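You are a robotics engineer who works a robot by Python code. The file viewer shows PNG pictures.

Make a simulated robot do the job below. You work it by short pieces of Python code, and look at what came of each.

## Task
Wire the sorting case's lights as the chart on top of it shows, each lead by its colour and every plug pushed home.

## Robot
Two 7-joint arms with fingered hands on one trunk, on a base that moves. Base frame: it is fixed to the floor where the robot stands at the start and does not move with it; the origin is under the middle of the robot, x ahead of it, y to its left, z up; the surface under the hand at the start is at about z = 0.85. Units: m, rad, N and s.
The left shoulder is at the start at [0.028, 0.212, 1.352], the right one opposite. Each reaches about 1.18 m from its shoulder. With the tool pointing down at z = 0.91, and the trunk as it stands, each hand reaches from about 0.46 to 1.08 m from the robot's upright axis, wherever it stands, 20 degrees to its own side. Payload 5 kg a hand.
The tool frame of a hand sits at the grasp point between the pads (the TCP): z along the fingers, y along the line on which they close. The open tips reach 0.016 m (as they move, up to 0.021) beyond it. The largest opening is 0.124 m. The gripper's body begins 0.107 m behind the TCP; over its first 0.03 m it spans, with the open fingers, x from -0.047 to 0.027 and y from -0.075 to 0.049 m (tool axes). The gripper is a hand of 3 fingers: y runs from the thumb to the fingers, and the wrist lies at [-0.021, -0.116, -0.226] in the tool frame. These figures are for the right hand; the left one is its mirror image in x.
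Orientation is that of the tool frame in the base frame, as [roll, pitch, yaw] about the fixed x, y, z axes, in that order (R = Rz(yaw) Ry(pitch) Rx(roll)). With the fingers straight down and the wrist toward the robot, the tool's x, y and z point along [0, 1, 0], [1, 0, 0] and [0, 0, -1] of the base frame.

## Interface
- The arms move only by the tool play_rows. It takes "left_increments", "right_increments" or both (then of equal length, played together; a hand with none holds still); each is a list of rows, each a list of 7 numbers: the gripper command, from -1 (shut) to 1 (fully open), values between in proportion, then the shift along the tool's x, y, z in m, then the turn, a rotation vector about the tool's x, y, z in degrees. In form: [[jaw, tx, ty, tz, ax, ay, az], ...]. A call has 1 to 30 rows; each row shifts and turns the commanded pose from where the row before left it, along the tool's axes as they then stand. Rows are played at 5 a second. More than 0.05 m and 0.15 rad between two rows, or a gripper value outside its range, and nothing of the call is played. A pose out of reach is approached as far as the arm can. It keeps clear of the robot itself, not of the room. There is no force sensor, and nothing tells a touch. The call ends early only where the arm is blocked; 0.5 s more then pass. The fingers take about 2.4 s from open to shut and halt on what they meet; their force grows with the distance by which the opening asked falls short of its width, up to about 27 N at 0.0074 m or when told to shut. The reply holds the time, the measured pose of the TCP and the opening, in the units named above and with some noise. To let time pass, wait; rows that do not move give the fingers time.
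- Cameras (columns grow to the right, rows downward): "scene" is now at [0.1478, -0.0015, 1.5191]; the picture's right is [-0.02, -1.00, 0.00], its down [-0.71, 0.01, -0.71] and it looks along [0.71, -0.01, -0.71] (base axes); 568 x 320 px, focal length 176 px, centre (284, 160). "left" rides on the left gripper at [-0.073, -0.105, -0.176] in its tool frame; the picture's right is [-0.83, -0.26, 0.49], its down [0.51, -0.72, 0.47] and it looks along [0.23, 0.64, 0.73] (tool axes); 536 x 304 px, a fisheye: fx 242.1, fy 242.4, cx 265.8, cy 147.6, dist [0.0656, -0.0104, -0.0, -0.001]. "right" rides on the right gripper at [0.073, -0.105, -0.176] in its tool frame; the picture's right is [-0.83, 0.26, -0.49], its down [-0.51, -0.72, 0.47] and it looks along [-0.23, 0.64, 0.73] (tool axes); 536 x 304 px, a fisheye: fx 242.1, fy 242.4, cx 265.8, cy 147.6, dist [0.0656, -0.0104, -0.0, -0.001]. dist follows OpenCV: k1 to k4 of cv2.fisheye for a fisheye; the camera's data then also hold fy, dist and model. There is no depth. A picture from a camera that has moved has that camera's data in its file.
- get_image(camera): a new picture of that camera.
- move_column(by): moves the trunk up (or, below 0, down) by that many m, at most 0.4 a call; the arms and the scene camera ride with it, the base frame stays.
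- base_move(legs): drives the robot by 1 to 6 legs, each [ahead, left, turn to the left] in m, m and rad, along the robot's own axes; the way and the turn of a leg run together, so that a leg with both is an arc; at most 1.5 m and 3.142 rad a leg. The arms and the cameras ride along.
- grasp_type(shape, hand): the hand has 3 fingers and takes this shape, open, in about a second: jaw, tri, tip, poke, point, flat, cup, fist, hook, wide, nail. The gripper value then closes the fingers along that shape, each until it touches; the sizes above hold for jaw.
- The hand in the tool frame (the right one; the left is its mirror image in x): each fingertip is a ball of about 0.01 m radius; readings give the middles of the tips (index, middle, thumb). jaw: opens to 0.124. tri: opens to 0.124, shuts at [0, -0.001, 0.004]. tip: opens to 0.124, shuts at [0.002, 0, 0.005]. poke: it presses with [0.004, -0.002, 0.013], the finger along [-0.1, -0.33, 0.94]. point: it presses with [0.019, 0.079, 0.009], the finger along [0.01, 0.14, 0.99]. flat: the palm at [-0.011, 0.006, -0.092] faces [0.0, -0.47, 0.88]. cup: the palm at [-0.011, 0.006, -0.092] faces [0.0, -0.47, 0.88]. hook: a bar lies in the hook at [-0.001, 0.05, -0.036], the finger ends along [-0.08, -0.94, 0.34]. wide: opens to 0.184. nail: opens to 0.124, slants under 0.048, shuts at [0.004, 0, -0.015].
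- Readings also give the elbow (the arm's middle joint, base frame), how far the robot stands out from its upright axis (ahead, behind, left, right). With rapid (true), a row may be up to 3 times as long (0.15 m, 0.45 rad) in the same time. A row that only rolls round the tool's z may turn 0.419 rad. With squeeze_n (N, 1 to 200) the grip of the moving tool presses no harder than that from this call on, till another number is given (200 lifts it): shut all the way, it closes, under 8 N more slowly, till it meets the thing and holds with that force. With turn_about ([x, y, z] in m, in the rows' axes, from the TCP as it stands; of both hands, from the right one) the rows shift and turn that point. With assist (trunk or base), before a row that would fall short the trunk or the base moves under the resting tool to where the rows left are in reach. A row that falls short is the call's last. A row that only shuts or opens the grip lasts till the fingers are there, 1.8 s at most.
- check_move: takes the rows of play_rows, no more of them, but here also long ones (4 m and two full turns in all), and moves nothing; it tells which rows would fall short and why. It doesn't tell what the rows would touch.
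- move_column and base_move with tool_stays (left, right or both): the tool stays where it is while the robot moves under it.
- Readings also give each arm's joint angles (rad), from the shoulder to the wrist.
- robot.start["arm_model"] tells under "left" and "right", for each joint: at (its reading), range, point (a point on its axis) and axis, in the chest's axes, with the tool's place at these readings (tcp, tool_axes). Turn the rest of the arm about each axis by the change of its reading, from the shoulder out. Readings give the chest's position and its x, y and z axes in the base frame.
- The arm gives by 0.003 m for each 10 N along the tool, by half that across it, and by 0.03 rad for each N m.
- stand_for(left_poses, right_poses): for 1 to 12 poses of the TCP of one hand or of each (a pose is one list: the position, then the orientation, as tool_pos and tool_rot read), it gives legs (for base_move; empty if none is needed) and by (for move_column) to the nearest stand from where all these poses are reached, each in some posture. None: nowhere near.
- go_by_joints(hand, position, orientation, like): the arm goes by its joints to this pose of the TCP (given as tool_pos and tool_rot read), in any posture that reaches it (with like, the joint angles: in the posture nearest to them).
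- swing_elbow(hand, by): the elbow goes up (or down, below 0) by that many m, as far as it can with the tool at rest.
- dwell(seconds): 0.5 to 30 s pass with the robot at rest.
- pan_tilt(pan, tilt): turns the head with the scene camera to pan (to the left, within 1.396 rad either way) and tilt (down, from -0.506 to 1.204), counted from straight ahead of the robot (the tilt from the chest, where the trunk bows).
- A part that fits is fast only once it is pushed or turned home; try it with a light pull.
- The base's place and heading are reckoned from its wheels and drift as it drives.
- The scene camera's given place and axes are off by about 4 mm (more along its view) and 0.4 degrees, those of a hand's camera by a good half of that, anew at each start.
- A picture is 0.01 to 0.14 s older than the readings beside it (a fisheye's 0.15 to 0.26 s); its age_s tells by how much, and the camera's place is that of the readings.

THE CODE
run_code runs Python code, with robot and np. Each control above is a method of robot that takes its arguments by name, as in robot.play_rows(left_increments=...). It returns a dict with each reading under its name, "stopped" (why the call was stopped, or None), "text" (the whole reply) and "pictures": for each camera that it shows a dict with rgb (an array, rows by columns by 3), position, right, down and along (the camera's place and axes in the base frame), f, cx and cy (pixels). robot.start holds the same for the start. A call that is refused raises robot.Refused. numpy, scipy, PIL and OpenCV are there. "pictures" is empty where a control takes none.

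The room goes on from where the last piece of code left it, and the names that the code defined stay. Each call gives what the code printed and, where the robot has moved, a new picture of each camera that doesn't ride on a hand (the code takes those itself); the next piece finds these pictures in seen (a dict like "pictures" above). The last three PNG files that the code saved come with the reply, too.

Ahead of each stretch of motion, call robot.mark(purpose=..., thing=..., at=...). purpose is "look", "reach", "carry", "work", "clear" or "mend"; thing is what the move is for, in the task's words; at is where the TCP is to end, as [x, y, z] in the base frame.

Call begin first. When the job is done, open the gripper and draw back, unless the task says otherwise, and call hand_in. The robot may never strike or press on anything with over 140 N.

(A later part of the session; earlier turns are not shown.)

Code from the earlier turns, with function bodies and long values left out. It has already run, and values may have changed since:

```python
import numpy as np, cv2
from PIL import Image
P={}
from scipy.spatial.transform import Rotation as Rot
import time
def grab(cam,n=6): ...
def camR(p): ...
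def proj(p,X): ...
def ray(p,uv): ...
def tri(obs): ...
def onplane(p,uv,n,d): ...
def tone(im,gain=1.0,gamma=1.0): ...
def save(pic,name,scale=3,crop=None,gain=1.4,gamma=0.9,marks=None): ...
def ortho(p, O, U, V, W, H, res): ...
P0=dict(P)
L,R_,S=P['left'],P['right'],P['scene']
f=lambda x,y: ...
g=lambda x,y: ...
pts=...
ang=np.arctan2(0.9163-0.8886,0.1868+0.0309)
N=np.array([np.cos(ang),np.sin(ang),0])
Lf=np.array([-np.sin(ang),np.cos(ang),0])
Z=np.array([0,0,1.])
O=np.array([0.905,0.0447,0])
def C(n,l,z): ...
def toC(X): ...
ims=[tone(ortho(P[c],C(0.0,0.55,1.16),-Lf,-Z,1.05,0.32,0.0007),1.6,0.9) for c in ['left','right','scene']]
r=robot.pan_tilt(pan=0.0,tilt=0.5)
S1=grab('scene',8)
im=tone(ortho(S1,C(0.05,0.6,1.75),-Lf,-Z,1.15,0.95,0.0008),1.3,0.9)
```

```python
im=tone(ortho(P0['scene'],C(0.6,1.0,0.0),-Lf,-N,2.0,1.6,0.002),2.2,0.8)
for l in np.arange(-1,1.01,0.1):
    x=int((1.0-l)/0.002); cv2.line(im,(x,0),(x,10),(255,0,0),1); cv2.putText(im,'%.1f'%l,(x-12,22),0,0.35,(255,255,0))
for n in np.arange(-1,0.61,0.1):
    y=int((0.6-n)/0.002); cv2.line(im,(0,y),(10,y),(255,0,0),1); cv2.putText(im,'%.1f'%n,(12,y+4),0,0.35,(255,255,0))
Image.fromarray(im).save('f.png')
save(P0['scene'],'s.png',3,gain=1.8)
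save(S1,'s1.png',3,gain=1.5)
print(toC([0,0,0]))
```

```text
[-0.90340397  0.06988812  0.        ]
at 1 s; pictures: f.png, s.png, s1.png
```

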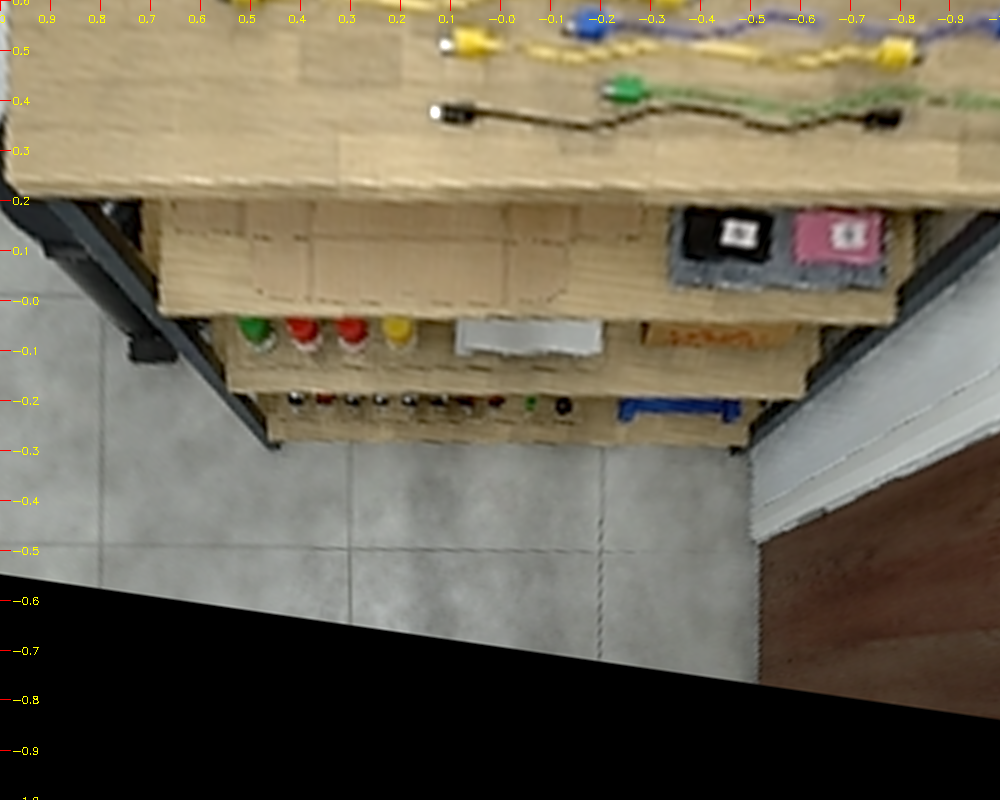

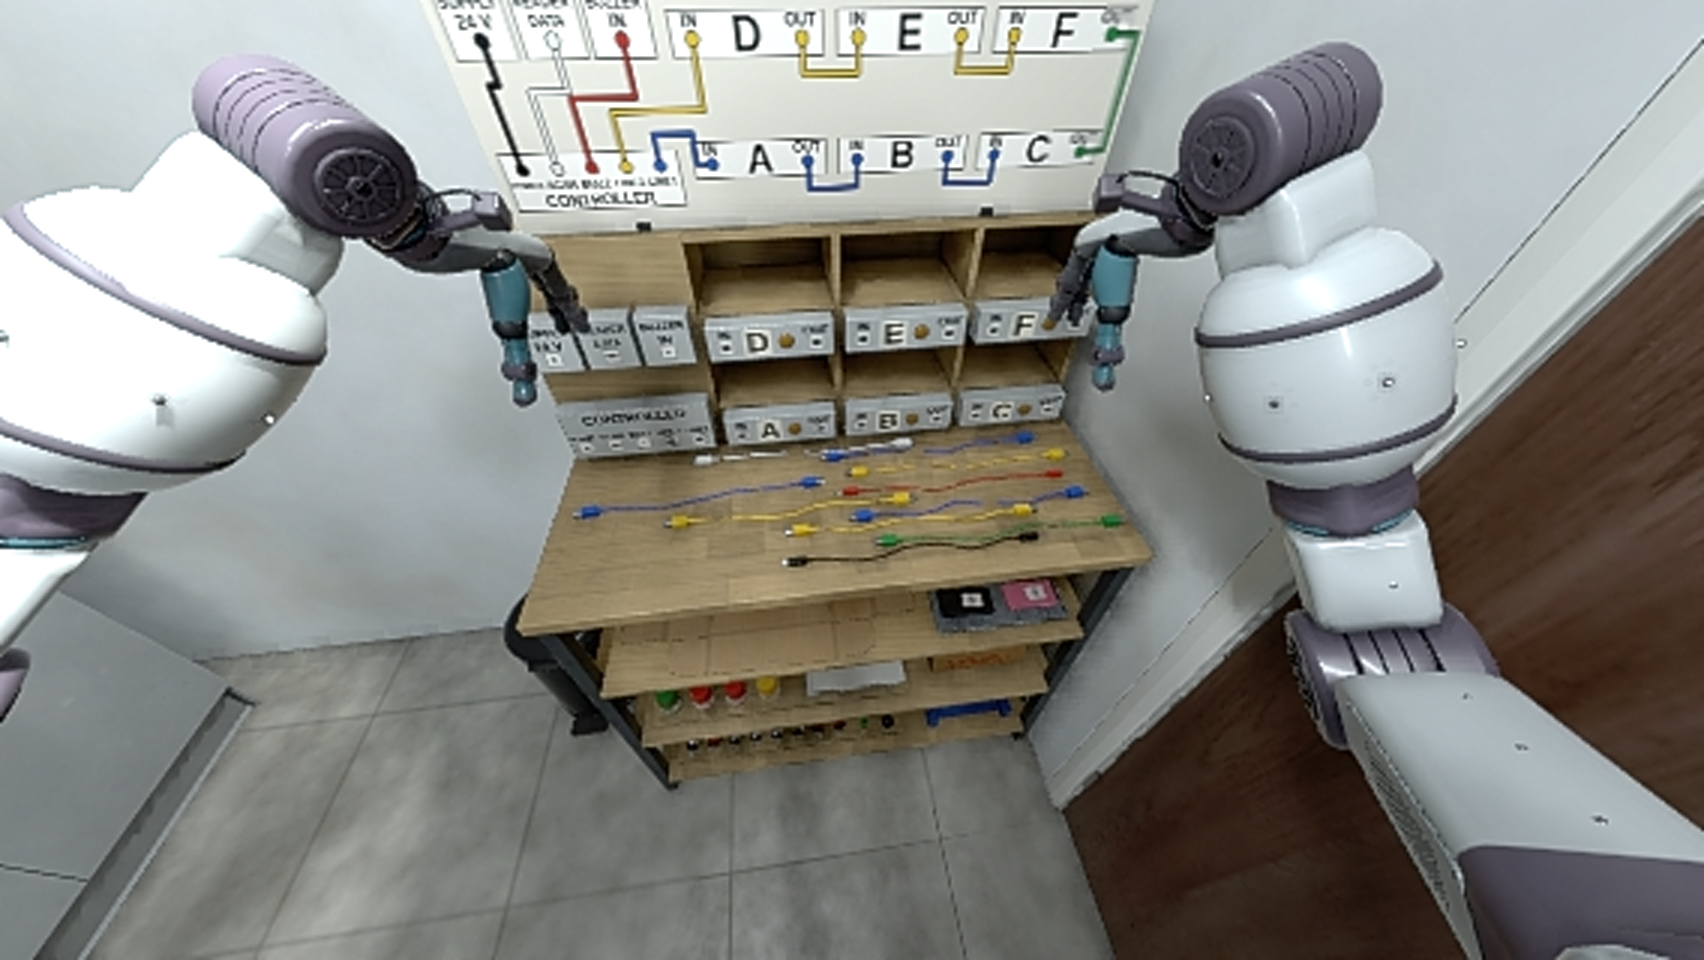

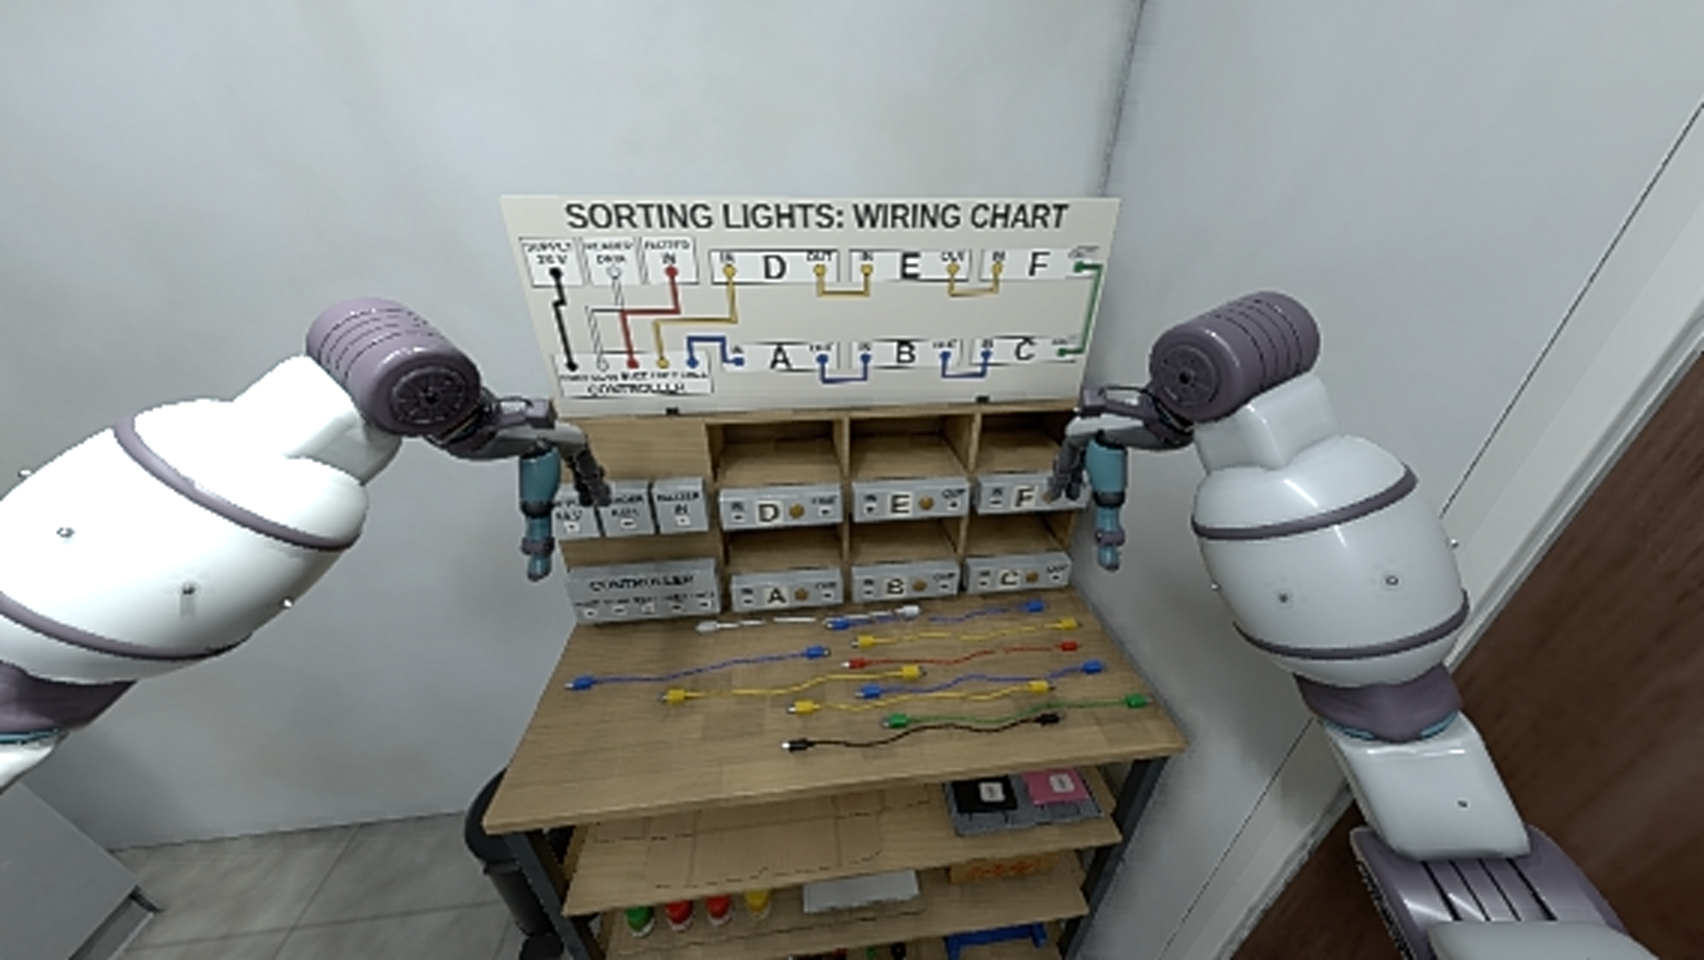

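```python
AM=robot.start['arm_model']
ST=dict(r) # last reading
def T_(R,p):
    T=np.eye(4);T[:3,:3]=R;T[:3,3]=p;return T
def inv(T): return T_(T[:3,:3].T,-T[:3,:3].T@T[:3,3])
def orth(M):
    u,s,vt=np.linalg.svd(M); return u@vt
def rod(a,t):
    K=np.array([[0,-a[2],a[1]],[a[2],0,-a[0]],[-a[1],a[0],0]]);return np.eye(3)+np.sin(t)*K+(1-np.cos(t))*K@K
KM={}
for h in AM:
    m=AM[h];ax=np.array(m['axis']);ax/=np.linalg.norm(ax,axis=1)[:,None]
    KM[h]=dict(q0=np.array(m['at']),pt=np.array(m['point']),ax=ax,T=T_(orth(np.array(m['tool_axes']).T),m['tcp']),lo=np.array(m['range'])[:,0],hi=np.array(m['range'])[:,1])
def chestT(rd): return T_(orth(np.array(rd['chest axes']).T),rd['chest position'])
def toolT(rd,h): return T_(Rot.from_euler('xyz',rd[h+'_tool_rot']).as_matrix(),rd[h+'_tool_pos'])
def fk(h,q,Tc):
    m=KM[h];T=Tc.copy();pts=[];axs=[]
    for i in range(7):
        pts.append(T[:3,:3]@m['pt'][i]+T[:3,3]);axs.append(T[:3,:3]@m['ax'][i])
        R=rod(m['ax'][i],q[i]-m['q0'][i]);T=T@T_(R,m['pt'][i]-R@m['pt'][i])
    return T@m['T'],np.array(pts),np.array(axs)
Tc=chestT(ST)
mk=[]
for h in KM:
    T,pts,axs=fk(h,ST[h+'_joint angles'],Tc);print(T.round(4),pts.round(3),axs.round(3))
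    print('in tool',((pts-T[:3,3])@T[:3,:3]).round(3)[4:],(axs@T[:3,:3]).round(3)[4:])
    print('links',np.linalg.norm(np.diff(pts,axis=0),axis=1).round(3))
im=cv2.resize(tone(S1['rgb'],1.3),None,fx=3,fy=3,interpolation=cv2.INTER_CUBIC)
def circ(im,p,X,rad,sc=3,col=(255,0,0)):
    uv=proj(p,X);d=(X-p['position'])@p['along']
    if d>0.05: cv2.circle(im,tuple(((uv+.5)*sc).astype(int)),int(rad/d*p['f']*sc),col,1)
for h in KM:
    T,pts,axs=fk(h,ST[h+'_joint angles'],Tc)
    for t in [0,.25,.5,.75]: circ(im,S1,pts[3]*(1-t)+pts[5]*t,0.07)
    for s in [-0.06,0,0.06]: circ(im,S1,pts[5]+s*axs[5],0.04,col=(0,255,0))
    circ(im,S1,pts[6],0.04,col=(0,0,255)); circ(im,S1,P0[h]['position'],0.02,col=(255,255,0))
Image.fromarray(im).save('s1.png')
```

```text
[[ 1.100e-03  1.000e+00 -4.000e-04  6.714e-01]
 [ 1.000e+00 -1.100e-03 -7.000e-04  3.246e-01]
 [-7.000e-04 -4.000e-04 -1.000e+00  1.201e+00]
 [ 0.000e+00  0.000e+00  0.000e+00  1.000e+00]] [[0.028 0.128 1.352]
 [0.028 0.212 1.352]
 [0.091 0.331 1.301]
 [0.27  0.597 1.199]
 [0.38  0.532 1.269]
 [0.556 0.346 1.426]
 [0.589 0.346 1.382]] [[ 0.    -1.     0.   ]
 [ 0.622  0.     0.783]
 [-0.442 -0.826  0.35 ]
 [ 0.242 -0.486 -0.84 ]
 [-0.584  0.618 -0.526]
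 [-0.496 -0.785 -0.372]
 [-0.602  0.001  0.799]]
in tool [[ 0.207 -0.291 -0.068]
 [ 0.021 -0.116 -0.225]
 [ 0.021 -0.083 -0.182]] [[ 0.618 -0.585  0.526]
 [-0.785 -0.495  0.373]
 [ 0.    -0.602 -0.799]]
links [0.084 0.144 0.337 0.146 0.3   0.055]
[[ 1.1000e-03  1.0000e+00  1.1000e-03  6.8100e-01]
 [ 1.0000e+00 -1.1000e-03 -4.0000e-04 -2.7290e-01]
 [-4.0000e-04  1.1000e-03 -1.0000e+00  1.2097e+00]
 [ 0.0000e+00  0.0000e+00  0.0000e+00  1.0000e+00]] [[ 0.028 -0.128  1.352]
 [ 0.028 -0.211  1.352]
 [ 0.114 -0.288  1.266]
 [ 0.343 -0.459  1.089]
 [ 0.436 -0.416  1.193]
 [ 0.565 -0.294  1.435]
 [ 0.598 -0.294  1.391]] [[ 0.    -1.     0.   ]
 [-0.703  0.    -0.711]
 [ 0.602 -0.533 -0.595]
 [-0.209 -0.824  0.527]
 [ 0.43   0.406  0.806]
 [ 0.35  -0.898  0.266]
 [ 0.603 -0.001 -0.798]]
in tool [[-0.143 -0.245  0.016]
 [-0.021 -0.116 -0.225]
 [-0.021 -0.083 -0.182]] [[ 0.407  0.431 -0.806]
 [-0.898  0.352 -0.265]
 [-0.     0.602  0.799]]
links [0.084 0.144 0.337 0.146 0.3   0.055]
at 1 s; pictures: s1.png
```

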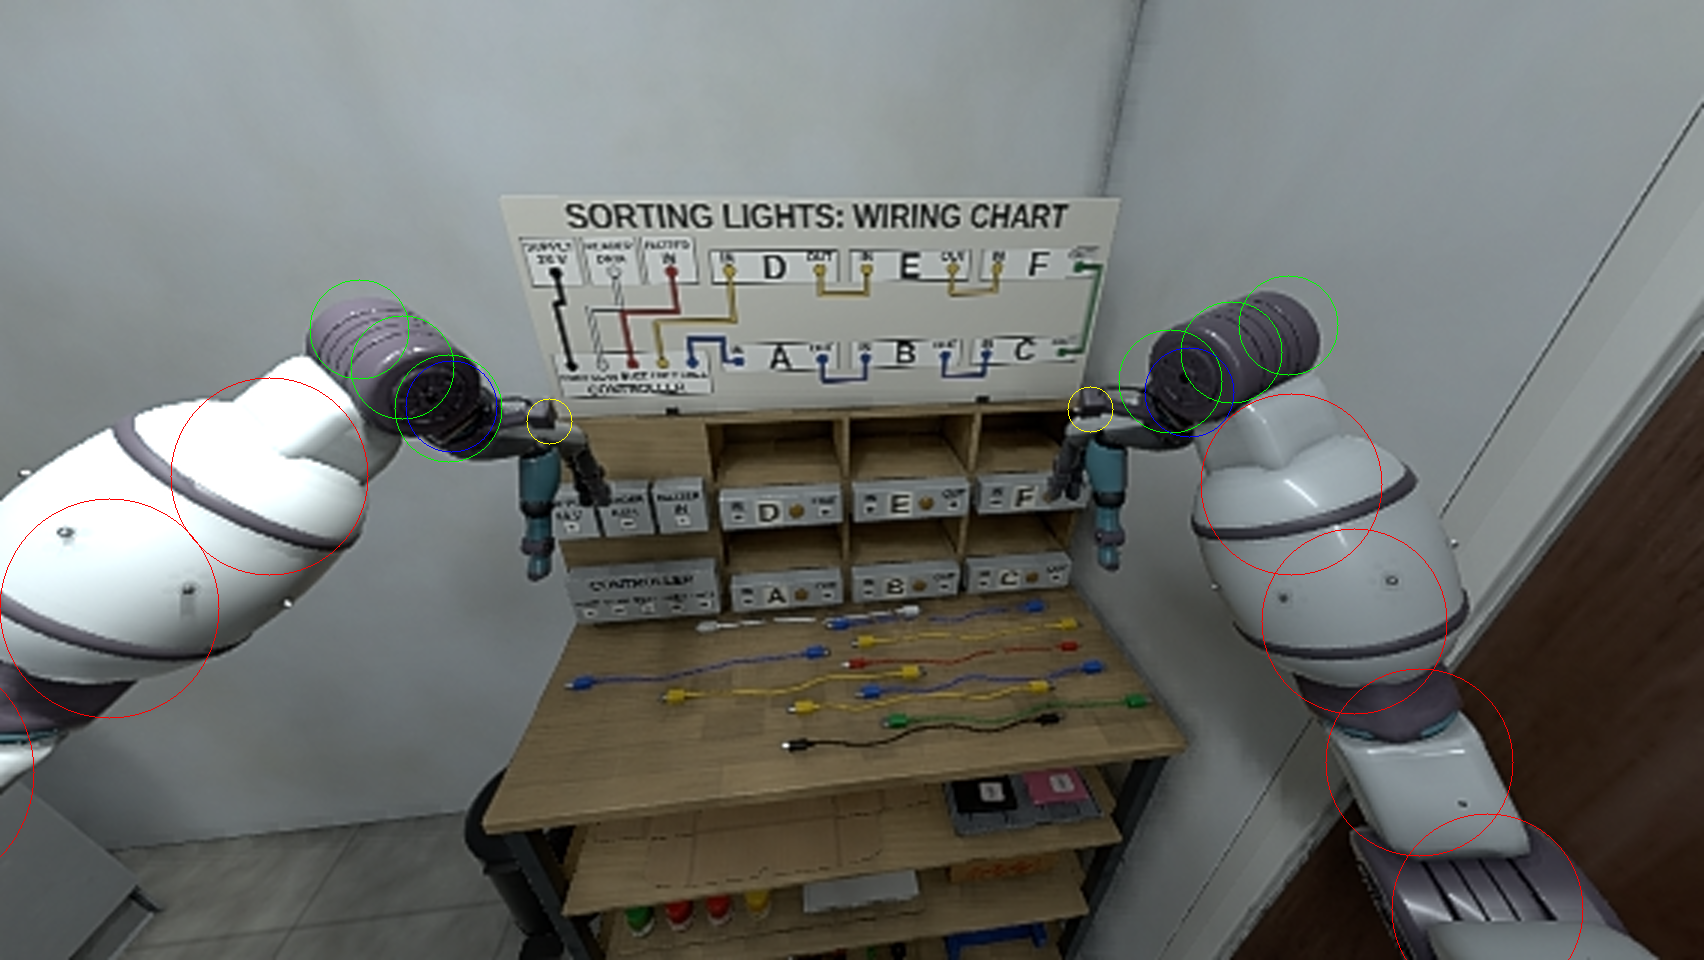

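```python
lib='''
import numpy as np
from scipy.optimize import least_squares
ZT=0.852
def boxd(P,lo,hi):
    q=np.maximum(np.array(lo)-P,P-np.array(hi));return np.linalg.norm(np.maximum(q,0),axis=-1)+np.minimum(q.max(-1),0)
BOXES={'table':([-0.325,-0.49,0],[0.4,0.46,ZT]),'case':([0.035,-0.49,0.8],[0.4,0.46,1.58]),'low':([0,-0.47,0.88],[0.05,0.44,0.936]),
 'ctl':([0,0.19,0.88],[0.05,0.44,0.978]),'up':([0,-0.47,1.056],[0.05,0.44,1.114]),'ul':([0,0.19,1.056],[0.05,0.44,1.138]),'wall':([-3,-1,0],[2,-0.50,3])}
def envd(P): return np.min([boxd(P,*b) for b in BOXES.values()],0)
HS=np.array([[0.073,-0.105,-0.176,0.026],[-0.012,-0.06,-0.15,0.036],[-0.01,-0.035,-0.12,0.032],[-0.007,0.012,-0.10,0.030],[0,-0.05,-0.08,0.022],[-0.004,0.035,-0.065,0.02],[0,-0.04,-0.04,0.013]])
def handsph(h,T):
    s=HS.copy()
    if h=='left': s[:,0]*=-1
    return s[:,:3]@T[:3,:3].T+T[:3,3],s[:,3]
def spheres(h,q,Tc):
    T,p,a=fk(h,q,Tc)
    P=[p[1]*(1-t)+p[3]*t for t in(0.35,0.65)]+[p[3]*(1-t)+p[5]*t for t in(0,.25,.5,.62,.78)]+[p[5]+0.04*a[5],p[5]-0.04*a[5],p[6]]
    r=[.08,.075,.075,.062,.09,.095,.065,.046,.046,.042]
    hp,hr=handsph(h,T)
    return T,np.vstack([P,hp]),np.r_[r,hr]
def ik(h,Tg,Tc,q0,margin=0.04,wq=0.02,other=None):
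    m=KM[h];q0=np.clip(q0,m['lo']+.06,m['hi']-.06)
    def res(q):
        T,P,r=spheres(h,q,Tc)
        e=[(T[:3,3]-Tg[:3,3])*100,Rot.from_matrix(T[:3,:3]@Tg[:3,:3].T).as_rotvec()*20,wq*(q-q0),np.maximum(0,margin-(envd(P[:10])-r[:10]))*10,
           np.maximum(0,0.25-np.minimum(q-m['lo'],m['hi']-q))*1.0]
        if other is not None:
            d=np.linalg.norm(P[:10,None]-other[0][None],axis=2)-r[:10,None]-other[1][None];e.append(np.maximum(0,margin-d.min(1))*10)
        return np.concatenate(e)
    s=least_squares(res,q0,bounds=(m['lo']+.03,m['hi']-.03),max_nfev=40)
    T,P,r=spheres(h,s.x,Tc);c=envd(P)-r
    return dict(q=s.x,err=np.linalg.norm(s.fun[:6])/100,arm=c[:10].min(),hand=c[10:].min(),lim=np.minimum(s.x-m['lo'],m['hi']-s.x).min(),P=P,r=r)
def graspT(p,a,side,lean,up=(0,0,1.)):
    # side=+1: tool y = up x a (left of the plug's direction)
    a=np.array(a,float);a/=np.linalg.norm(a);up=np.array(up,float);y=side*np.cross(up,a);y/=np.linalg.norm(y);ph=np.radians(lean)
    z=-np.cos(ph)*up+np.sin(ph)*a;return T_(np.stack([np.cross(y,z),y,z],1),p)
'''
exec(lib)
TBC=T_(np.stack([N,Lf,Z],1),O)
Tc0=chestT(ST)
def stand(n,l,hd,dz=0): return T_(Rot.from_euler('z',hd,degrees=True).as_matrix(),[n,l,dz])@Tc0
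Q0={h:np.array(ST[h+'_joint angles']) for h in KM}
ph=32
tests=[('left','pickL',(-0.115,0.395,.86),(0,1,0),-1),('left','pickL',(-0.187,-0.05,.86),(0,1,0),-1),('left','POWER',(-.014,0.41,.902),(1,0,0),-1),('left','Aout',(-.014,0,.902),(1,0,0),-1),('left','Bout',(-.014,-.22,.902),(1,0,0),-1),('left','Eout',(-.014,-.22,1.08),(1,0,0),-1),('left','Cout',(-.014,-.44,.902),(1,0,0),-1),
('right','pickR',(-0.085,-0.43,.86),(0,-1,0),1),('right','pickR',(-0.25,-0.46,.86),(0,-1,0),1),('right','pickR',(-0.1,0.03,.86),(0,-1,0),1),('right','Cin',(-.014,-.295,.902),(1,0,0),1),('right','Fin',(-.014,-.295,1.08),(1,0,0),1),('right','Ain',(-.014,.143,.902),(1,0,0),1),('right','SUP',(-.014,.40,1.08),(1,0,0),1),('right','Cout cam',(-.014,-.44,.902),(1,0,0),-1),('right','Fout cam',(-.014,-.44,1.08),(1,0,0),-1)]
t0=time.time()
for sd in [(-0.903,0.07,-7.25),(-0.80,0.15,-10),(-0.78,0.22,-15)]:
    Tc=stand(*sd);print(sd)
    for h,nm,p,a,s in tests:
        o=ik(h,graspT(p,a,s,ph),Tc,Q0[h]);print(' ',h,nm,'err %.3f arm %.3f hand %.3f lim %.2f'%(o['err'],o['arm'],o['hand'],o['lim']),o['q'].round(1),o['P'][2].round(2))
print(time.time()-t0)
```

```text
(-0.903, 0.07, -7.25)
  left pickL err 0.000 arm 0.131 hand 0.029 lim 0.61 [ 0.9  0.8 -0.9  1.6  0.2 -1.4  0.7] [-0.57  0.57  1.1 ]
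  left pickL err 0.000 arm 0.131 hand 0.029 lim 0.25 [ 1.4  0.2 -1.6  1.4  0.4 -1.8  1.2] [-0.41  0.27  1.15]
  left POWER err 0.000 arm 0.064 hand 0.024 lim 0.99 [ 1.1  0.9 -1.   1.1  1.9 -0.9 -1.8] [-0.55  0.6   1.17]
  left Aout err 0.000 arm 0.041 hand 0.022 lim 0.87 [ 1.3  0.5 -1.2  1.2  1.2 -0.7 -1. ] [-0.44  0.41  1.14]
  left Bout err 0.000 arm 0.039 hand 0.022 lim 0.46 [ 1.3  0.1 -1.2  0.9  1.1 -0.7 -0.9] [-0.42  0.22  1.15]
  left Eout err 0.000 arm 0.071 hand 0.022 lim 0.52 [ 1.5  0.1 -1.2  1.1  1.1 -0.9 -0.8] [-0.39  0.24  1.22]
  left Cout err 0.050 arm 0.089 hand 0.038 lim 0.03 [ 1.5 -0.4 -1.6  0.3  1.5 -0.4 -1. ] [-0.47  0.02  1.21]
  right pickR err 0.000 arm 0.040 hand 0.029 lim 0.87 [ 0.9  0.5 -0.5  1.3  0.1 -1.1  0.1] [-0.64 -0.38  1.03]
  right pickR err 0.000 arm 0.040 hand 0.029 lim 0.75 [ 0.5  0.5 -0.1  1.7  0.  -1.3 -0.1] [-0.79 -0.38  0.95]
  right pickR err 0.000 arm 0.106 hand 0.029 lim 0.42 [ 1.   0.  -1.   1.2 -0.1 -1.5  0.6] [-0.54 -0.17  1.04]
  right Cin err 0.000 arm 0.015 hand 0.022 lim 0.56 [ 1.1  0.2  0.1  0.9  0.9 -1.4 -2. ] [-0.54 -0.28  1.07]
  right Fin err 0.000 arm 0.015 hand 0.022 lim 0.22 [ 1.3  0.   0.4  1.   0.5 -1.8 -2. ] [-0.48 -0.22  1.13]
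  right Ain err 0.000 arm 0.047 hand 0.022 lim 0.48 [ 1.2  0.1 -1.   1.   1.2 -0.9 -1.3] [-0.49 -0.2   1.11]
  right SUP err 0.000 arm 0.076 hand 0.022 lim 0.08 [ 1.7 -0.3 -1.5  0.6  1.6 -0.7 -1. ] [-0.44 -0.01  1.31]
  right Cout cam err 0.000 arm 0.085 hand 0.005 lim 0.70 [ 1.   0.3 -0.3  1.1 -0.2 -1.3  1.8] [-0.59 -0.31  1.03]
  right Fout cam err 0.000 arm 0.073 hand 0.005 lim 0.45 [ 1.1  0.4 -0.3  1.3 -0.2 -1.6  1.7] [-0.56 -0.34  1.08]
(-0.8, 0.15, -10)
  left pickL err 0.000 arm 0.126 hand 0.029 lim 0.38 [ 0.8  0.9 -1.   1.9  0.1 -1.6  0.8] [-0.48  0.66  1.09]
  left pickL err 0.000 arm 0.131 hand 0.029 lim 0.25 [ 1.6  0.  -2.   1.5  0.8 -1.8  1.6] [-0.28  0.25  1.25]
  left POWER err 0.000 arm 0.064 hand 0.024 lim 0.90 [ 0.8  1.1 -0.7  1.6  1.6 -0.8 -1.4] [-0.51  0.73  1.15]
  left Aout err 0.000 arm 0.035 hand 0.022 lim 0.87 [ 1.1  0.5 -1.   1.5  0.9 -0.9 -0.7] [-0.37  0.48  1.07]
  left Bout err 0.000 arm 0.034 hand 0.022 lim 0.47 [ 1.2  0.1 -1.2  1.2  0.7 -0.8 -0.6] [-0.33  0.28  1.11]
  left Eout err 0.000 arm 0.068 hand 0.022 lim 0.53 [ 1.5  0.1 -1.2  1.3  0.9 -1.  -0.4] [-0.28  0.3   1.21]
  left Cout err 0.036 arm 0.058 hand 0.034 lim 0.03 [ 1.5 -0.4 -1.6  0.5  1.1 -0.4 -0.6] [-0.37  0.08  1.2 ]
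  right pickR err 0.000 arm 0.063 hand 0.029 lim 0.87 [ 0.7  0.6 -0.4  1.5  0.2 -1.1  0. ] [-0.64 -0.36  1.02]
  right pickR err 0.000 arm 0.040 hand 0.029 lim 0.65 [ 0.3  0.7 -0.1  1.9  0.2 -1.2 -0. ] [-0.8  -0.38  0.99]
  right pickR err 0.000 arm 0.095 hand 0.029 lim 0.35 [ 1.   0.2 -1.1  1.6 -0.1 -1.7  0.6] [-0.5  -0.2   1.01]
  right Cin err 0.000 arm 0.014 hand 0.022 lim 0.49 [ 0.9  0.3 -0.   1.1  1.1 -1.5 -2. ] [-0.53 -0.28  1.02]
  right Fin err 0.000 arm 0.012 hand 0.022 lim 0.24 [ 1.1  0.3  0.   1.3  1.  -1.8 -1.8] [-0.48 -0.28  1.07]
  right Ain err 0.000 arm 0.042 hand 0.022 lim 0.72 [ 1.1  0.3 -1.1  1.4  1.1 -0.9 -1.1] [-0.46 -0.25  1.08]
  right SUP err 0.000 arm 0.070 hand 0.022 lim 0.33 [ 1.4 -0.1 -1.2  1.3  1.  -1.  -0.7] [-0.36 -0.07  1.19]
  right Cout cam err 0.000 arm 0.087 hand 0.005 lim 0.70 [ 0.8  0.4 -0.1  1.4 -0.2 -1.3  1.6] [-0.58 -0.27  0.98]
  right Fout cam err 0.000 arm 0.087 hand 0.005 lim 0.41 [ 0.9  0.4 -0.2  1.5 -0.1 -1.6  1.6] [-0.54 -0.31  1.04]
(-0.78, 0.22, -15)
  left pickL err 0.000 arm 0.124 hand 0.029 lim 0.25 [ 0.8  0.9 -1.   2.   0.1 -1.8  0.9] [-0.41  0.7   1.09]
  left pickL err 0.000 arm 0.131 hand 0.029 lim 0.25 [ 1.6 -0.  -2.   1.4  0.9 -1.8  1.7] [-0.26  0.24  1.26]
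  left POWER err 0.000 arm 0.064 hand 0.024 lim 0.75 [ 0.7  1.1 -0.7  1.8  1.4 -0.7 -1.2] [-0.46  0.79  1.17]
  left Aout err 0.000 arm 0.034 hand 0.022 lim 0.84 [ 1.   0.4 -1.   1.6  0.7 -0.9 -0.6] [-0.33  0.5   1.06]
  left Bout err 0.000 arm 0.036 hand 0.022 lim 0.47 [ 1.6  0.1 -1.8  1.1  0.9 -0.5 -0. ] [-0.25  0.29  1.25]
  left Eout err 0.000 arm 0.068 hand 0.022 lim 0.51 [ 1.5  0.1 -1.3  1.3  0.9 -1.  -0.3] [-0.24  0.32  1.23]
  left Cout err 0.053 arm 0.064 hand 0.045 lim 0.03 [ 1.5 -0.4 -1.6  0.5  1.  -0.4 -0.4] [-0.36  0.11  1.2 ]
  right pickR err 0.000 arm 0.087 hand 0.029 lim 0.96 [ 0.8  0.6 -0.4  1.4  0.2 -1.  -0.1] [-0.64 -0.3   1.03]
  right pickR err 0.000 arm 0.049 hand 0.029 lim 0.76 [ 0.4  0.8 -0.2  1.8  0.3 -1.  -0. ] [-0.81 -0.35  1.03]
  right pickR err 0.000 arm 0.090 hand 0.029 lim 0.41 [ 0.9  0.3 -1.   1.7 -0.1 -1.6  0.5] [-0.54 -0.16  0.99]
  right Cin err 0.000 arm 0.015 hand 0.022 lim 0.59 [ 1.   0.5 -0.3  1.   1.3 -1.4 -2. ] [-0.54 -0.27  1.08]
  right Fin err 0.000 arm 0.013 hand 0.022 lim 0.31 [ 1.1  0.4 -0.1  1.1  1.2 -1.7 -1.8] [-0.5  -0.26  1.11]
  right Ain err 0.000 arm 0.047 hand 0.022 lim 0.70 [ 1.   0.3 -0.9  1.5  1.1 -1.  -1.3] [-0.5  -0.19  1.05]
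  right SUP err 0.000 arm 0.070 hand 0.022 lim 0.42 [ 1.5  0.  -1.4  1.4  1.2 -0.9 -0.7] [-0.35 -0.09  1.23]
  right Cout cam err 0.000 arm 0.087 hand 0.005 lim 0.73 [ 0.8  0.3 -0.1  1.3 -0.2 -1.2  1.6] [-0.57 -0.21  1.  ]
  right Fout cam err 0.000 arm 0.098 hand 0.005 lim 0.50 [ 1.   0.5 -0.2  1.4 -0.  -1.5  1.5] [-0.54 -0.27  1.06]
13.5649094581604
at 1 s; pictures: none, as the robot has not moved
```

```python
robot.mark(purpose="reach",thing="the blue lead",at=[0.743,0.414,1.2])
r=robot.base_move(legs=[[0.072,0.09,0.0]])
r=robot.grasp_type(shape='nail',hand='left')
r=robot.grasp_type(shape='tip',hand='right')
print(r['text']); ST=r
P1={c:grab(c,8) for c in ['scene','left','right']}
save(P1['left'],'l.png',2);save(P1['right'],'r.png',2)
```

```text
t: 5.1
left_tool_pos: [0.743, 0.4134, 1.2012]
left_tool_rot: [-3.141, -0.001, 1.573]
left_opening: 0.1189
left_shape: nail
left_fingertips: [[-0.0011, 0.0663, 0.0037], [0.0133, -0.0044, -0.0569], [0.0003, -0.0722, 0.0019]]
left_joint angles: [1.134, 0.972, -0.532, 2.023, 0.96, -1.639, 0.668]
left_elbow: [0.3421, 0.6854, 1.1991]
right_tool_pos: [0.7526, -0.1836, 1.2097]
right_tool_rot: [-3.141, 0.0, 1.571]
right_opening: 0.1189
right_shape: tip
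right_fingertips: [[0.0008, 0.0671, 0.0036], [-0.0129, -0.004, -0.0538], [0.0003, -0.072, 0.0017]]
right_joint angles: [1.025, 0.562, -0.23, 2.023, 0.632, -1.965, 0.456]
right_elbow: [0.4123, -0.3715, 1.0892]
trunk travel left (down, up): [-0.535, 0.029]
robot x, y, heading: [0.0737, 0.0899, 0.003]
stands out: [0.761, 0.26, 0.694, 0.55]
chest position: [0.0795, 0.0889, 1.3573]
chest axes: [[0.9728, -0.0002, -0.2317], [0.0002, 1.0, 0.0], [0.2317, 0.0, 0.9728]]
head pan, tilt: [-0.002, 0.501]
at 5 s; pictures: scene, l.png, r.png
```

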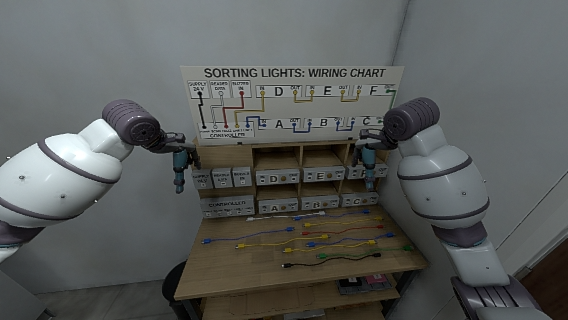

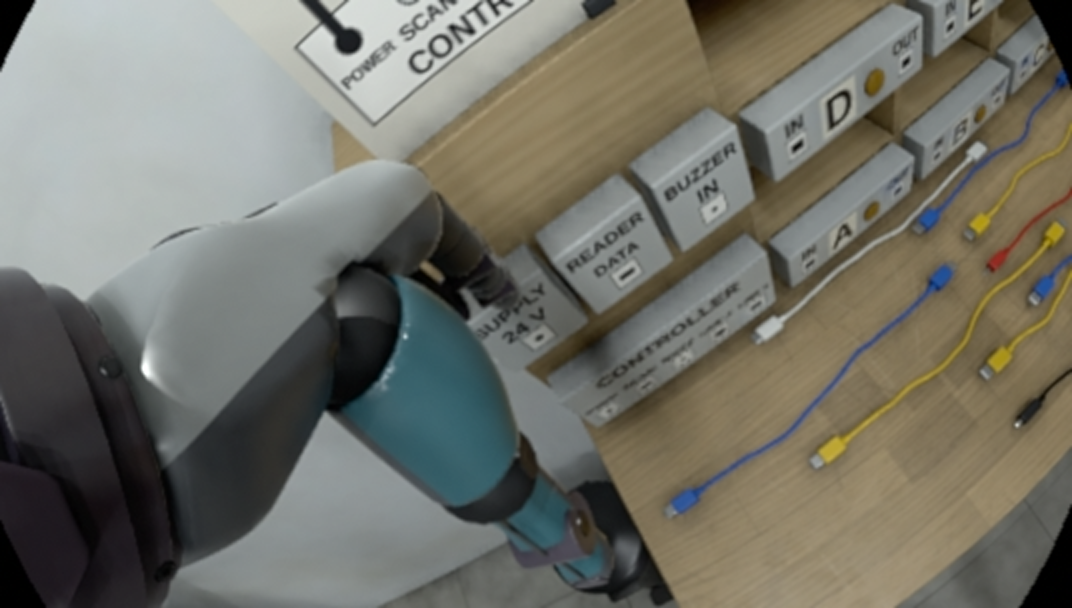

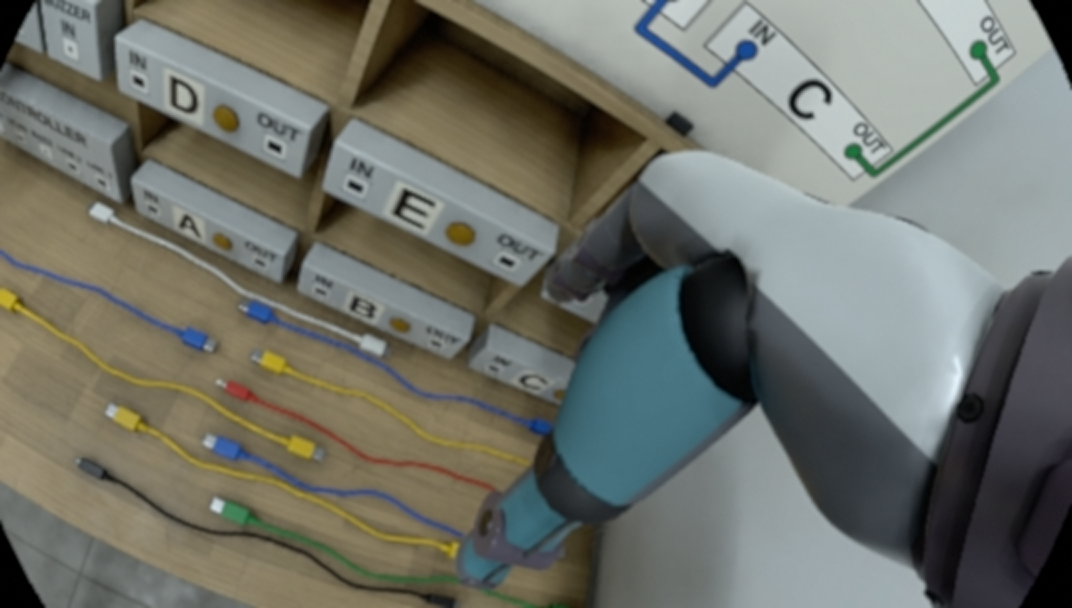

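```python
lib2='''
from scipy.spatial.transform import Slerp
def Cm(n,l,z): return (TBC@np.array([n,l,z,1.]))[:3]
def toC(X): return (np.asarray(X)-TBC[:3,3])@TBC[:3,:3]
def cur(h): return inv(TBC)@toolT(ST,h)
def tcase(): return inv(TBC)@chestT(ST)
def dT(A,B):
    D=inv(A)@B;return np.r_[D[:3,3],np.degrees(Rot.from_matrix(D[:3,:3]).as_rotvec())]
def sh(T,n=0,l=0,z=0):
    T=T.copy();T[:3,3]+=[n,l,z];return T
def lerpT(A,B,s):
    rv=Rot.from_matrix(A[:3,:3].T@B[:3,:3]).as_rotvec()
    return T_(A[:3,:3]@Rot.from_rotvec(rv*s).as_matrix(),A[:3,3]*(1-s)+B[:3,3]*s)
def path(W,v=0.035,w=0.11,n=None,blend=0.02):
    D=[W[0]];cs=[0]
    for A,B in zip(W[:-1],W[1:]):
        d=dT(A,B);c=max(np.linalg.norm(d[:3])/v,np.radians(np.linalg.norm(d[3:]))/w,1e-3)
        for k in range(1,41): D.append(lerpT(A,B,k/40));cs.append(cs[-1]+c/40)
    cs=np.array(cs);tot=cs[-1];need=max(1,int(np.ceil(tot*1.3+(0.5 if tot>1 else 0))))
    if n is None: n=need
    n=max(n,need)
    u=np.linspace(0,1,n+1);e=0.2;s=np.where(u<e,u*u/(2*e),np.where(u>1-e,(1-e)-(1-u)**2/(2*e),u-e/2))/(1-e)
    out=[]
    for x in s*tot:
        i=min(np.searchsorted(cs,x,side='right')-1,len(cs)-2);out.append(lerpT(D[i],D[i+1],min(1,(x-cs[i])/(cs[i+1]-cs[i]))))
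    return out
JAW={'left':1.0,'right':1.0}
CMD={}
def plan(goals,v=0.035,w=0.11):
    ps={h:path([CMD[h]]+list(W),v,w) for h,W in goals.items()};n=max(len(p) for p in ps.values())-1
    return {h:path([CMD[h]]+list(W),v,w,n) for h,W in goals.items()}
def track(h,Tg,Tc,q):
    q=q.copy()
    for it in range(12):
        T,p,a=fk(h,q,Tc);e=np.r_[Tg[:3,3]-T[:3,3],0.3*Rot.from_matrix(Tg[:3,:3]@T[:3,:3].T).as_rotvec()]
        if np.linalg.norm(e)<1e-4: break
        J=np.vstack([np.cross(a,T[:3,3]-p).T,0.3*a.T]);q=np.clip(q+J.T@np.linalg.solve(J@J.T+1e-4*np.eye(6),e),KM[h]['lo'],KM[h]['hi'])
    return q,np.linalg.norm(e)
def check(ps,quiet=False):
    Tc=tcase();q={h:np.array(ST[h+'_joint angles']) for h in KM};n=len(list(ps.values())[0]);o={h:[9,9,9,0] for h in ps};mm=9
    for i in range(n):
        S={}
        for h in KM:
            if h in ps:
                q[h],e=track(h,ps[h][i],Tc,q[h])
            T,P,r=spheres(h,q[h],Tc);S[h]=(P,r)
            if h in ps:
                c=envd(P)-r;m=KM[h];o[h]=[min(o[h][0],c[:10].min()),min(o[h][1],c[10:].min()),min(o[h][2],np.minimum(q[h]-m['lo'],m['hi']-q[h]).min()),max(o[h][3],e)]
        d=np.linalg.norm(S['left'][0][:,None]-S['right'][0][None],axis=2)-S['left'][1][:,None]-S['right'][1][None];mm=min(mm,d.min())
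    if not quiet: print('rows',n-1,{h:np.round(v,3).tolist() for h,v in o.items()},'(arm,hand,lim,err) mutual %.3f'%mm)
    return o,mm,q
def rows_of(p,j0,j1,h=None):
    n=len(p)-1;return [[float(j1)]+[float(x) for x in dT(p[i],p[i+1])] for i in range(n)]
def status():
    Tc=tcase();s='t %.1f'%ST['t']
    for h in KM:
        T=cur(h);_,P,r=spheres(h,np.array(ST[h+'_joint angles']),Tc);c=envd(P)-r;d=dT(CMD[h],T)
        s+='\\n %s at %s off %s mm %s deg open %.4f clr %.3f/%.3f q %s tips %s'%(h,T[:3,3].round(4),((T[:3,3]-CMD[h][:3,3])*1e3).round(1),d[3:].round(1),ST[h+'_opening'],c[:10].min(),c[10:].min(),np.round(ST[h+'_joint angles'],2),(np.array(ST[h+'_fingertips'])[[0,2]]*1e3).round(1).tolist())
    print(s)
def play(ps,jaw=None,show=True,**kw):
    global ST
    if jaw: JAW.update(jaw)
    R={h:rows_of(p,None,JAW[h]) for h,p in ps.items()};n=len(list(R.values())[0])
    for i in range(0,n,30):
        r=robot.play_rows(**{h+'_increments':R[h][i:i+30] for h in R},**kw);ST=r
        if r['stopped']:
            print('STOPPED',r['stopped'])
            for h in ps: CMD[h]=cur(h)
            status();return False
    for h in ps: CMD[h]=ps[h][-1]
    if show: status()
    return True
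def mark(purpose,thing,T): robot.mark(purpose=purpose,thing=thing,at=[float(x) for x in (TBC@T)[:3,3]])
def jawv(op): return float(np.clip(2*op/0.124-1,-1,1))
def orthoC(p,o,U,V,W,H,res): return ortho(p,Cm(*o),TBC[:3,:3]@np.array(U,float),TBC[:3,:3]@np.array(V,float),W,H,res)
'''
exec(lib2)
for h in KM: CMD[h]=cur(h)
status()
ims=[tone(orthoC(P1[c],(0.0,0.47,1.12),(0,-1,0),(0,0,-1),0.75,0.25,0.0005),1.4,0.9) for c in ['left','right']]
Image.fromarray(np.vstack(ims)).save('p.png')
Tg=graspT((-0.115,0.395,0.93),(0,1,0),-1,32)
ps=plan({'left':[Tg]});check(ps)
print(robot.check_move(left_increments=rows_of(ps['left'],0,0))['text'])
```

```text
t 5.1
 left at [-0.1142  0.3862  1.2012] off [0. 0. 0.] mm [0. 0. 0.] deg open 0.1189 clr 0.187/0.094 q [ 1.13  0.97 -0.53  2.02  0.96 -1.64  0.67] tips [[-1.1, 66.3, 3.7], [0.3, -72.2, 1.9]]
 right at [-0.18   -0.2072  1.2097] off [0. 0. 0.] mm [0. 0. 0.] deg open 0.1189 clr 0.075/0.161 q [ 1.02  0.56 -0.23  2.02  0.63 -1.96  0.46] tips [[0.8, 67.1, 3.6], [0.3, -72.0, 1.7]]
rows 11 {'left': [0.156, 0.06, 0.319, 0.0]} (arm,hand,lim,err) mutual 0.382
every row is in reach
left fingertips at the last pose, as now bent (base frame): [[0.808, 0.431, 0.926], [0.74, 0.402, 0.985], [0.67, 0.414, 0.928]]
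at 5 s; pictures: scene, p.png
```

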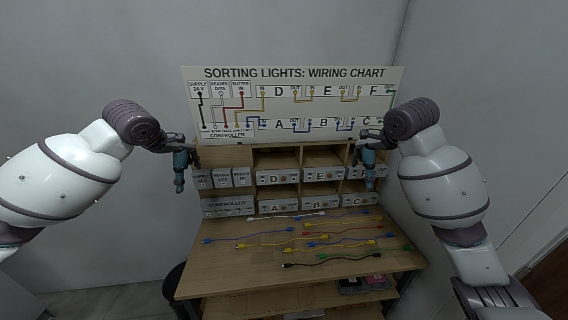

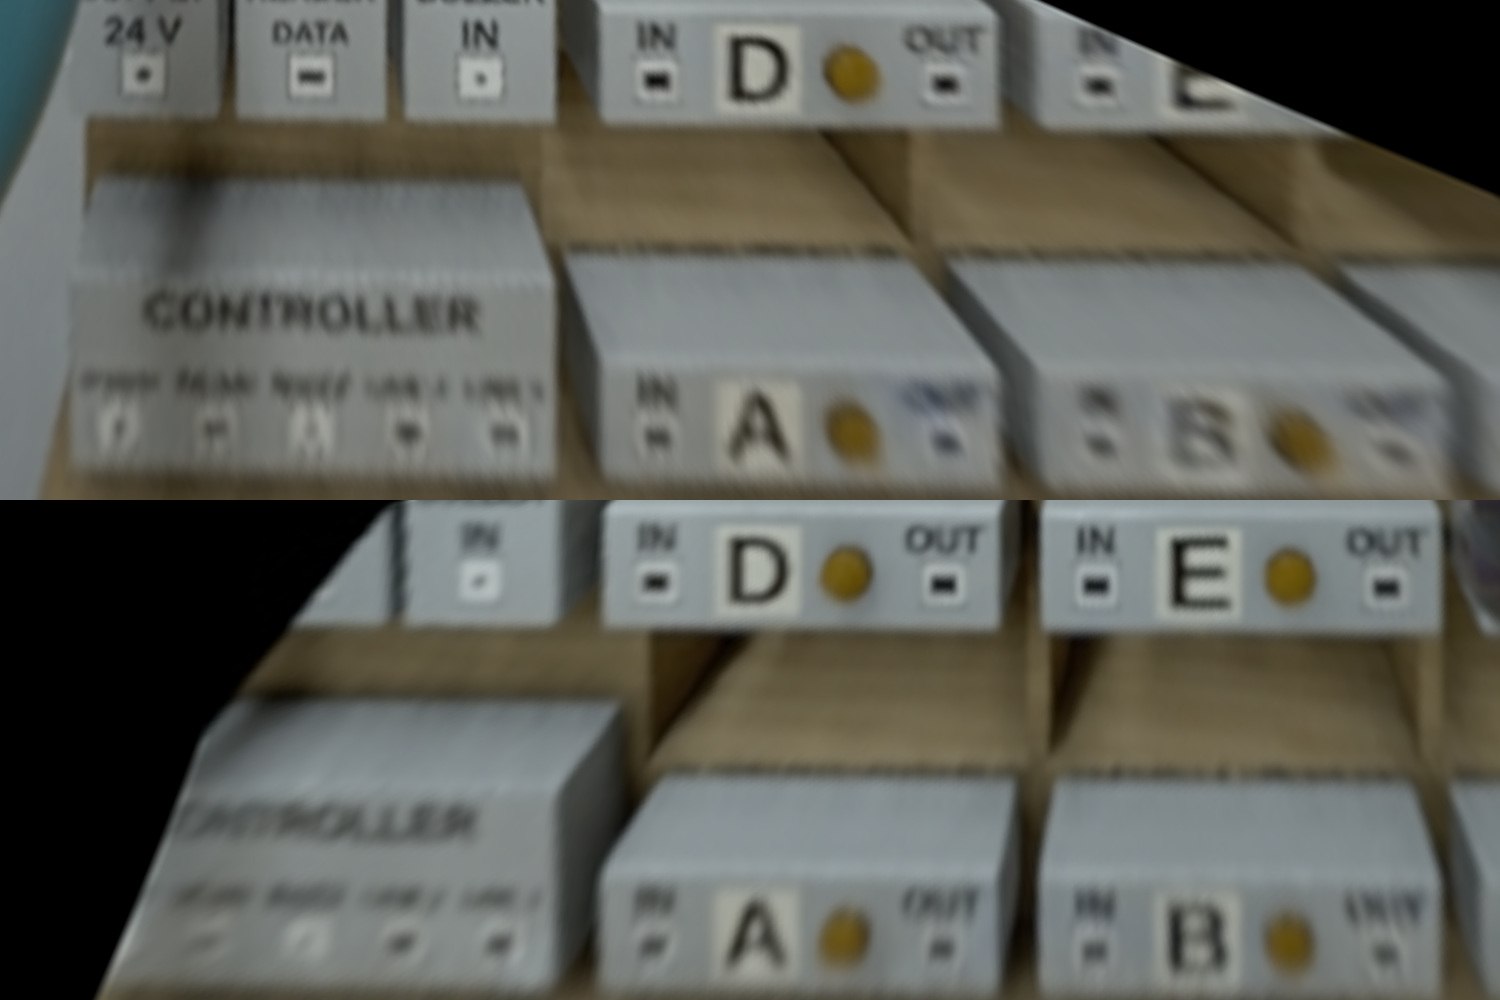

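```python
for lean in (28,32):
  for dl in (0,-0.05):
    TL=graspT((-0.115,0.395,0.905),(0,1,0),-1,lean);TR=graspT((-0.097,0.03+dl,0.92),(0,-1,0),1,lean)
    ps=plan({'left':[TL],'right':[TR]});o,mm,q=check(ps);print({h:v.round(2) for h,v in q.items()})
ims=[tone(orthoC(P1[c],(0.02,0.47,0.862),(0,-1,0),(-1,0,0),0.75,0.2,0.0005),1.4,0.9) for c in ['left','right']]
Image.fromarray(np.vstack(ims)).save('p.png')
```

```text
rows 15 {'left': [0.156, 0.06, 0.367, 0.0], 'right': [0.075, 0.056, 0.043, 0.0]} (arm,hand,lim,err) mutual 0.023
{'left': array([ 0.91,  0.84, -0.95,  1.91,  0.23, -1.61,  0.78]), 'right': array([ 0.97,  0.25, -0.94,  1.67, -0.03, -1.7 ,  0.53])}
rows 14 {'left': [0.156, 0.06, 0.367, 0.0], 'right': [0.075, 0.056, 0.043, 0.0]} (arm,hand,lim,err) mutual 0.071
{'left': array([ 0.91,  0.84, -0.95,  1.91,  0.23, -1.61,  0.78]), 'right': array([ 0.94,  0.32, -0.89,  1.7 , -0.01, -1.66,  0.49])}
rows 15 {'left': [0.156, 0.06, 0.352, 0.0], 'right': [0.075, 0.055, 0.043, 0.0]} (arm,hand,lim,err) mutual 0.007
{'left': array([ 0.94,  0.83, -0.99,  1.9 ,  0.18, -1.66,  0.76]), 'right': array([ 0.99,  0.25, -0.99,  1.65, -0.07, -1.73,  0.52])}
rows 14 {'left': [0.156, 0.06, 0.352, 0.0], 'right': [0.075, 0.055, 0.043, 0.0]} (arm,hand,lim,err) mutual 0.055
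{'left': array([ 0.94,  0.83, -0.99,  1.9 ,  0.18, -1.66,  0.76]), 'right': array([ 0.96,  0.32, -0.94,  1.69, -0.05, -1.69,  0.48])}
at 5 s; pictures: p.png
```

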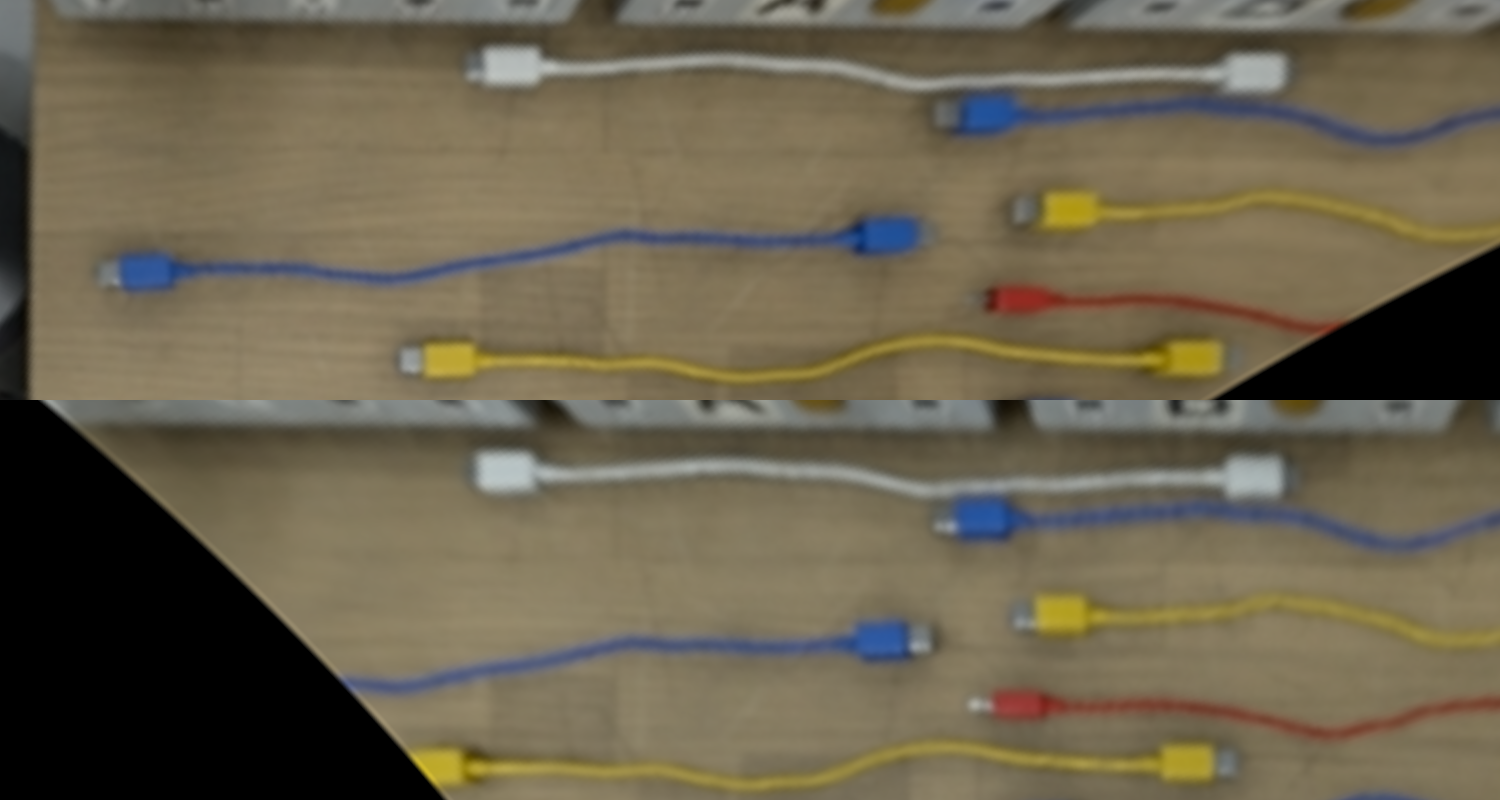

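```python
LEAN=28
TL=graspT((-0.115,0.397,0.90),(0,1,0),-1,LEAN);TR=graspT((-0.097,0.02,0.905),(0,-1,0),1,LEAN)
ps=plan({'left':[TL],'right':[TR]});check(ps)
mark('reach','the blue lead',TL)
play(ps,jaw={'left':jawv(0.036),'right':jawv(0.036)})
print(ST['left_fingertips'],ST['right_fingertips'])
P2={c:grab(c,8) for c in ['left','right']}
save(P2['left'],'l.png',3,gain=1.2);save(P2['right'],'r.png',3,gain=1.2)
```

```text
rows 15 {'left': [0.156, 0.06, 0.367, 0.0], 'right': [0.075, 0.048, 0.043, 0.0]} (arm,hand,lim,err) mutual 0.033
t 8.6
 left at [-0.1127  0.3974  0.9005] off [2.3 0.4 0.5] mm [-0.  -0.1  0. ] deg open 0.0375 clr 0.154/0.058 q [ 0.9   0.84 -0.94  1.91  0.22 -1.6   0.78] tips [[-4.3, 27.9, -14.2], [-2.5, -29.0, -17.2]]
 right at [-0.0966  0.0189  0.9041] off [ 0.4 -1.1 -0.9] mm [-0.1 -0.1  0.3] deg open 0.0378 clr 0.134/0.048 q [ 1.01  0.31 -1.03  1.66  0.03 -1.67  0.61] tips [[0.8, 27.0, 4.9], [-0.4, -29.0, 3.6]]
[[-0.0043, 0.0279, -0.0142], [0.0131, -0.0045, -0.0559], [-0.0025, -0.029, -0.0172]] [[0.0008, 0.027, 0.0049], [-0.0132, -0.0043, -0.0563], [-0.0004, -0.029, 0.0036]]
at 9 s; pictures: scene, l.png, r.png
```

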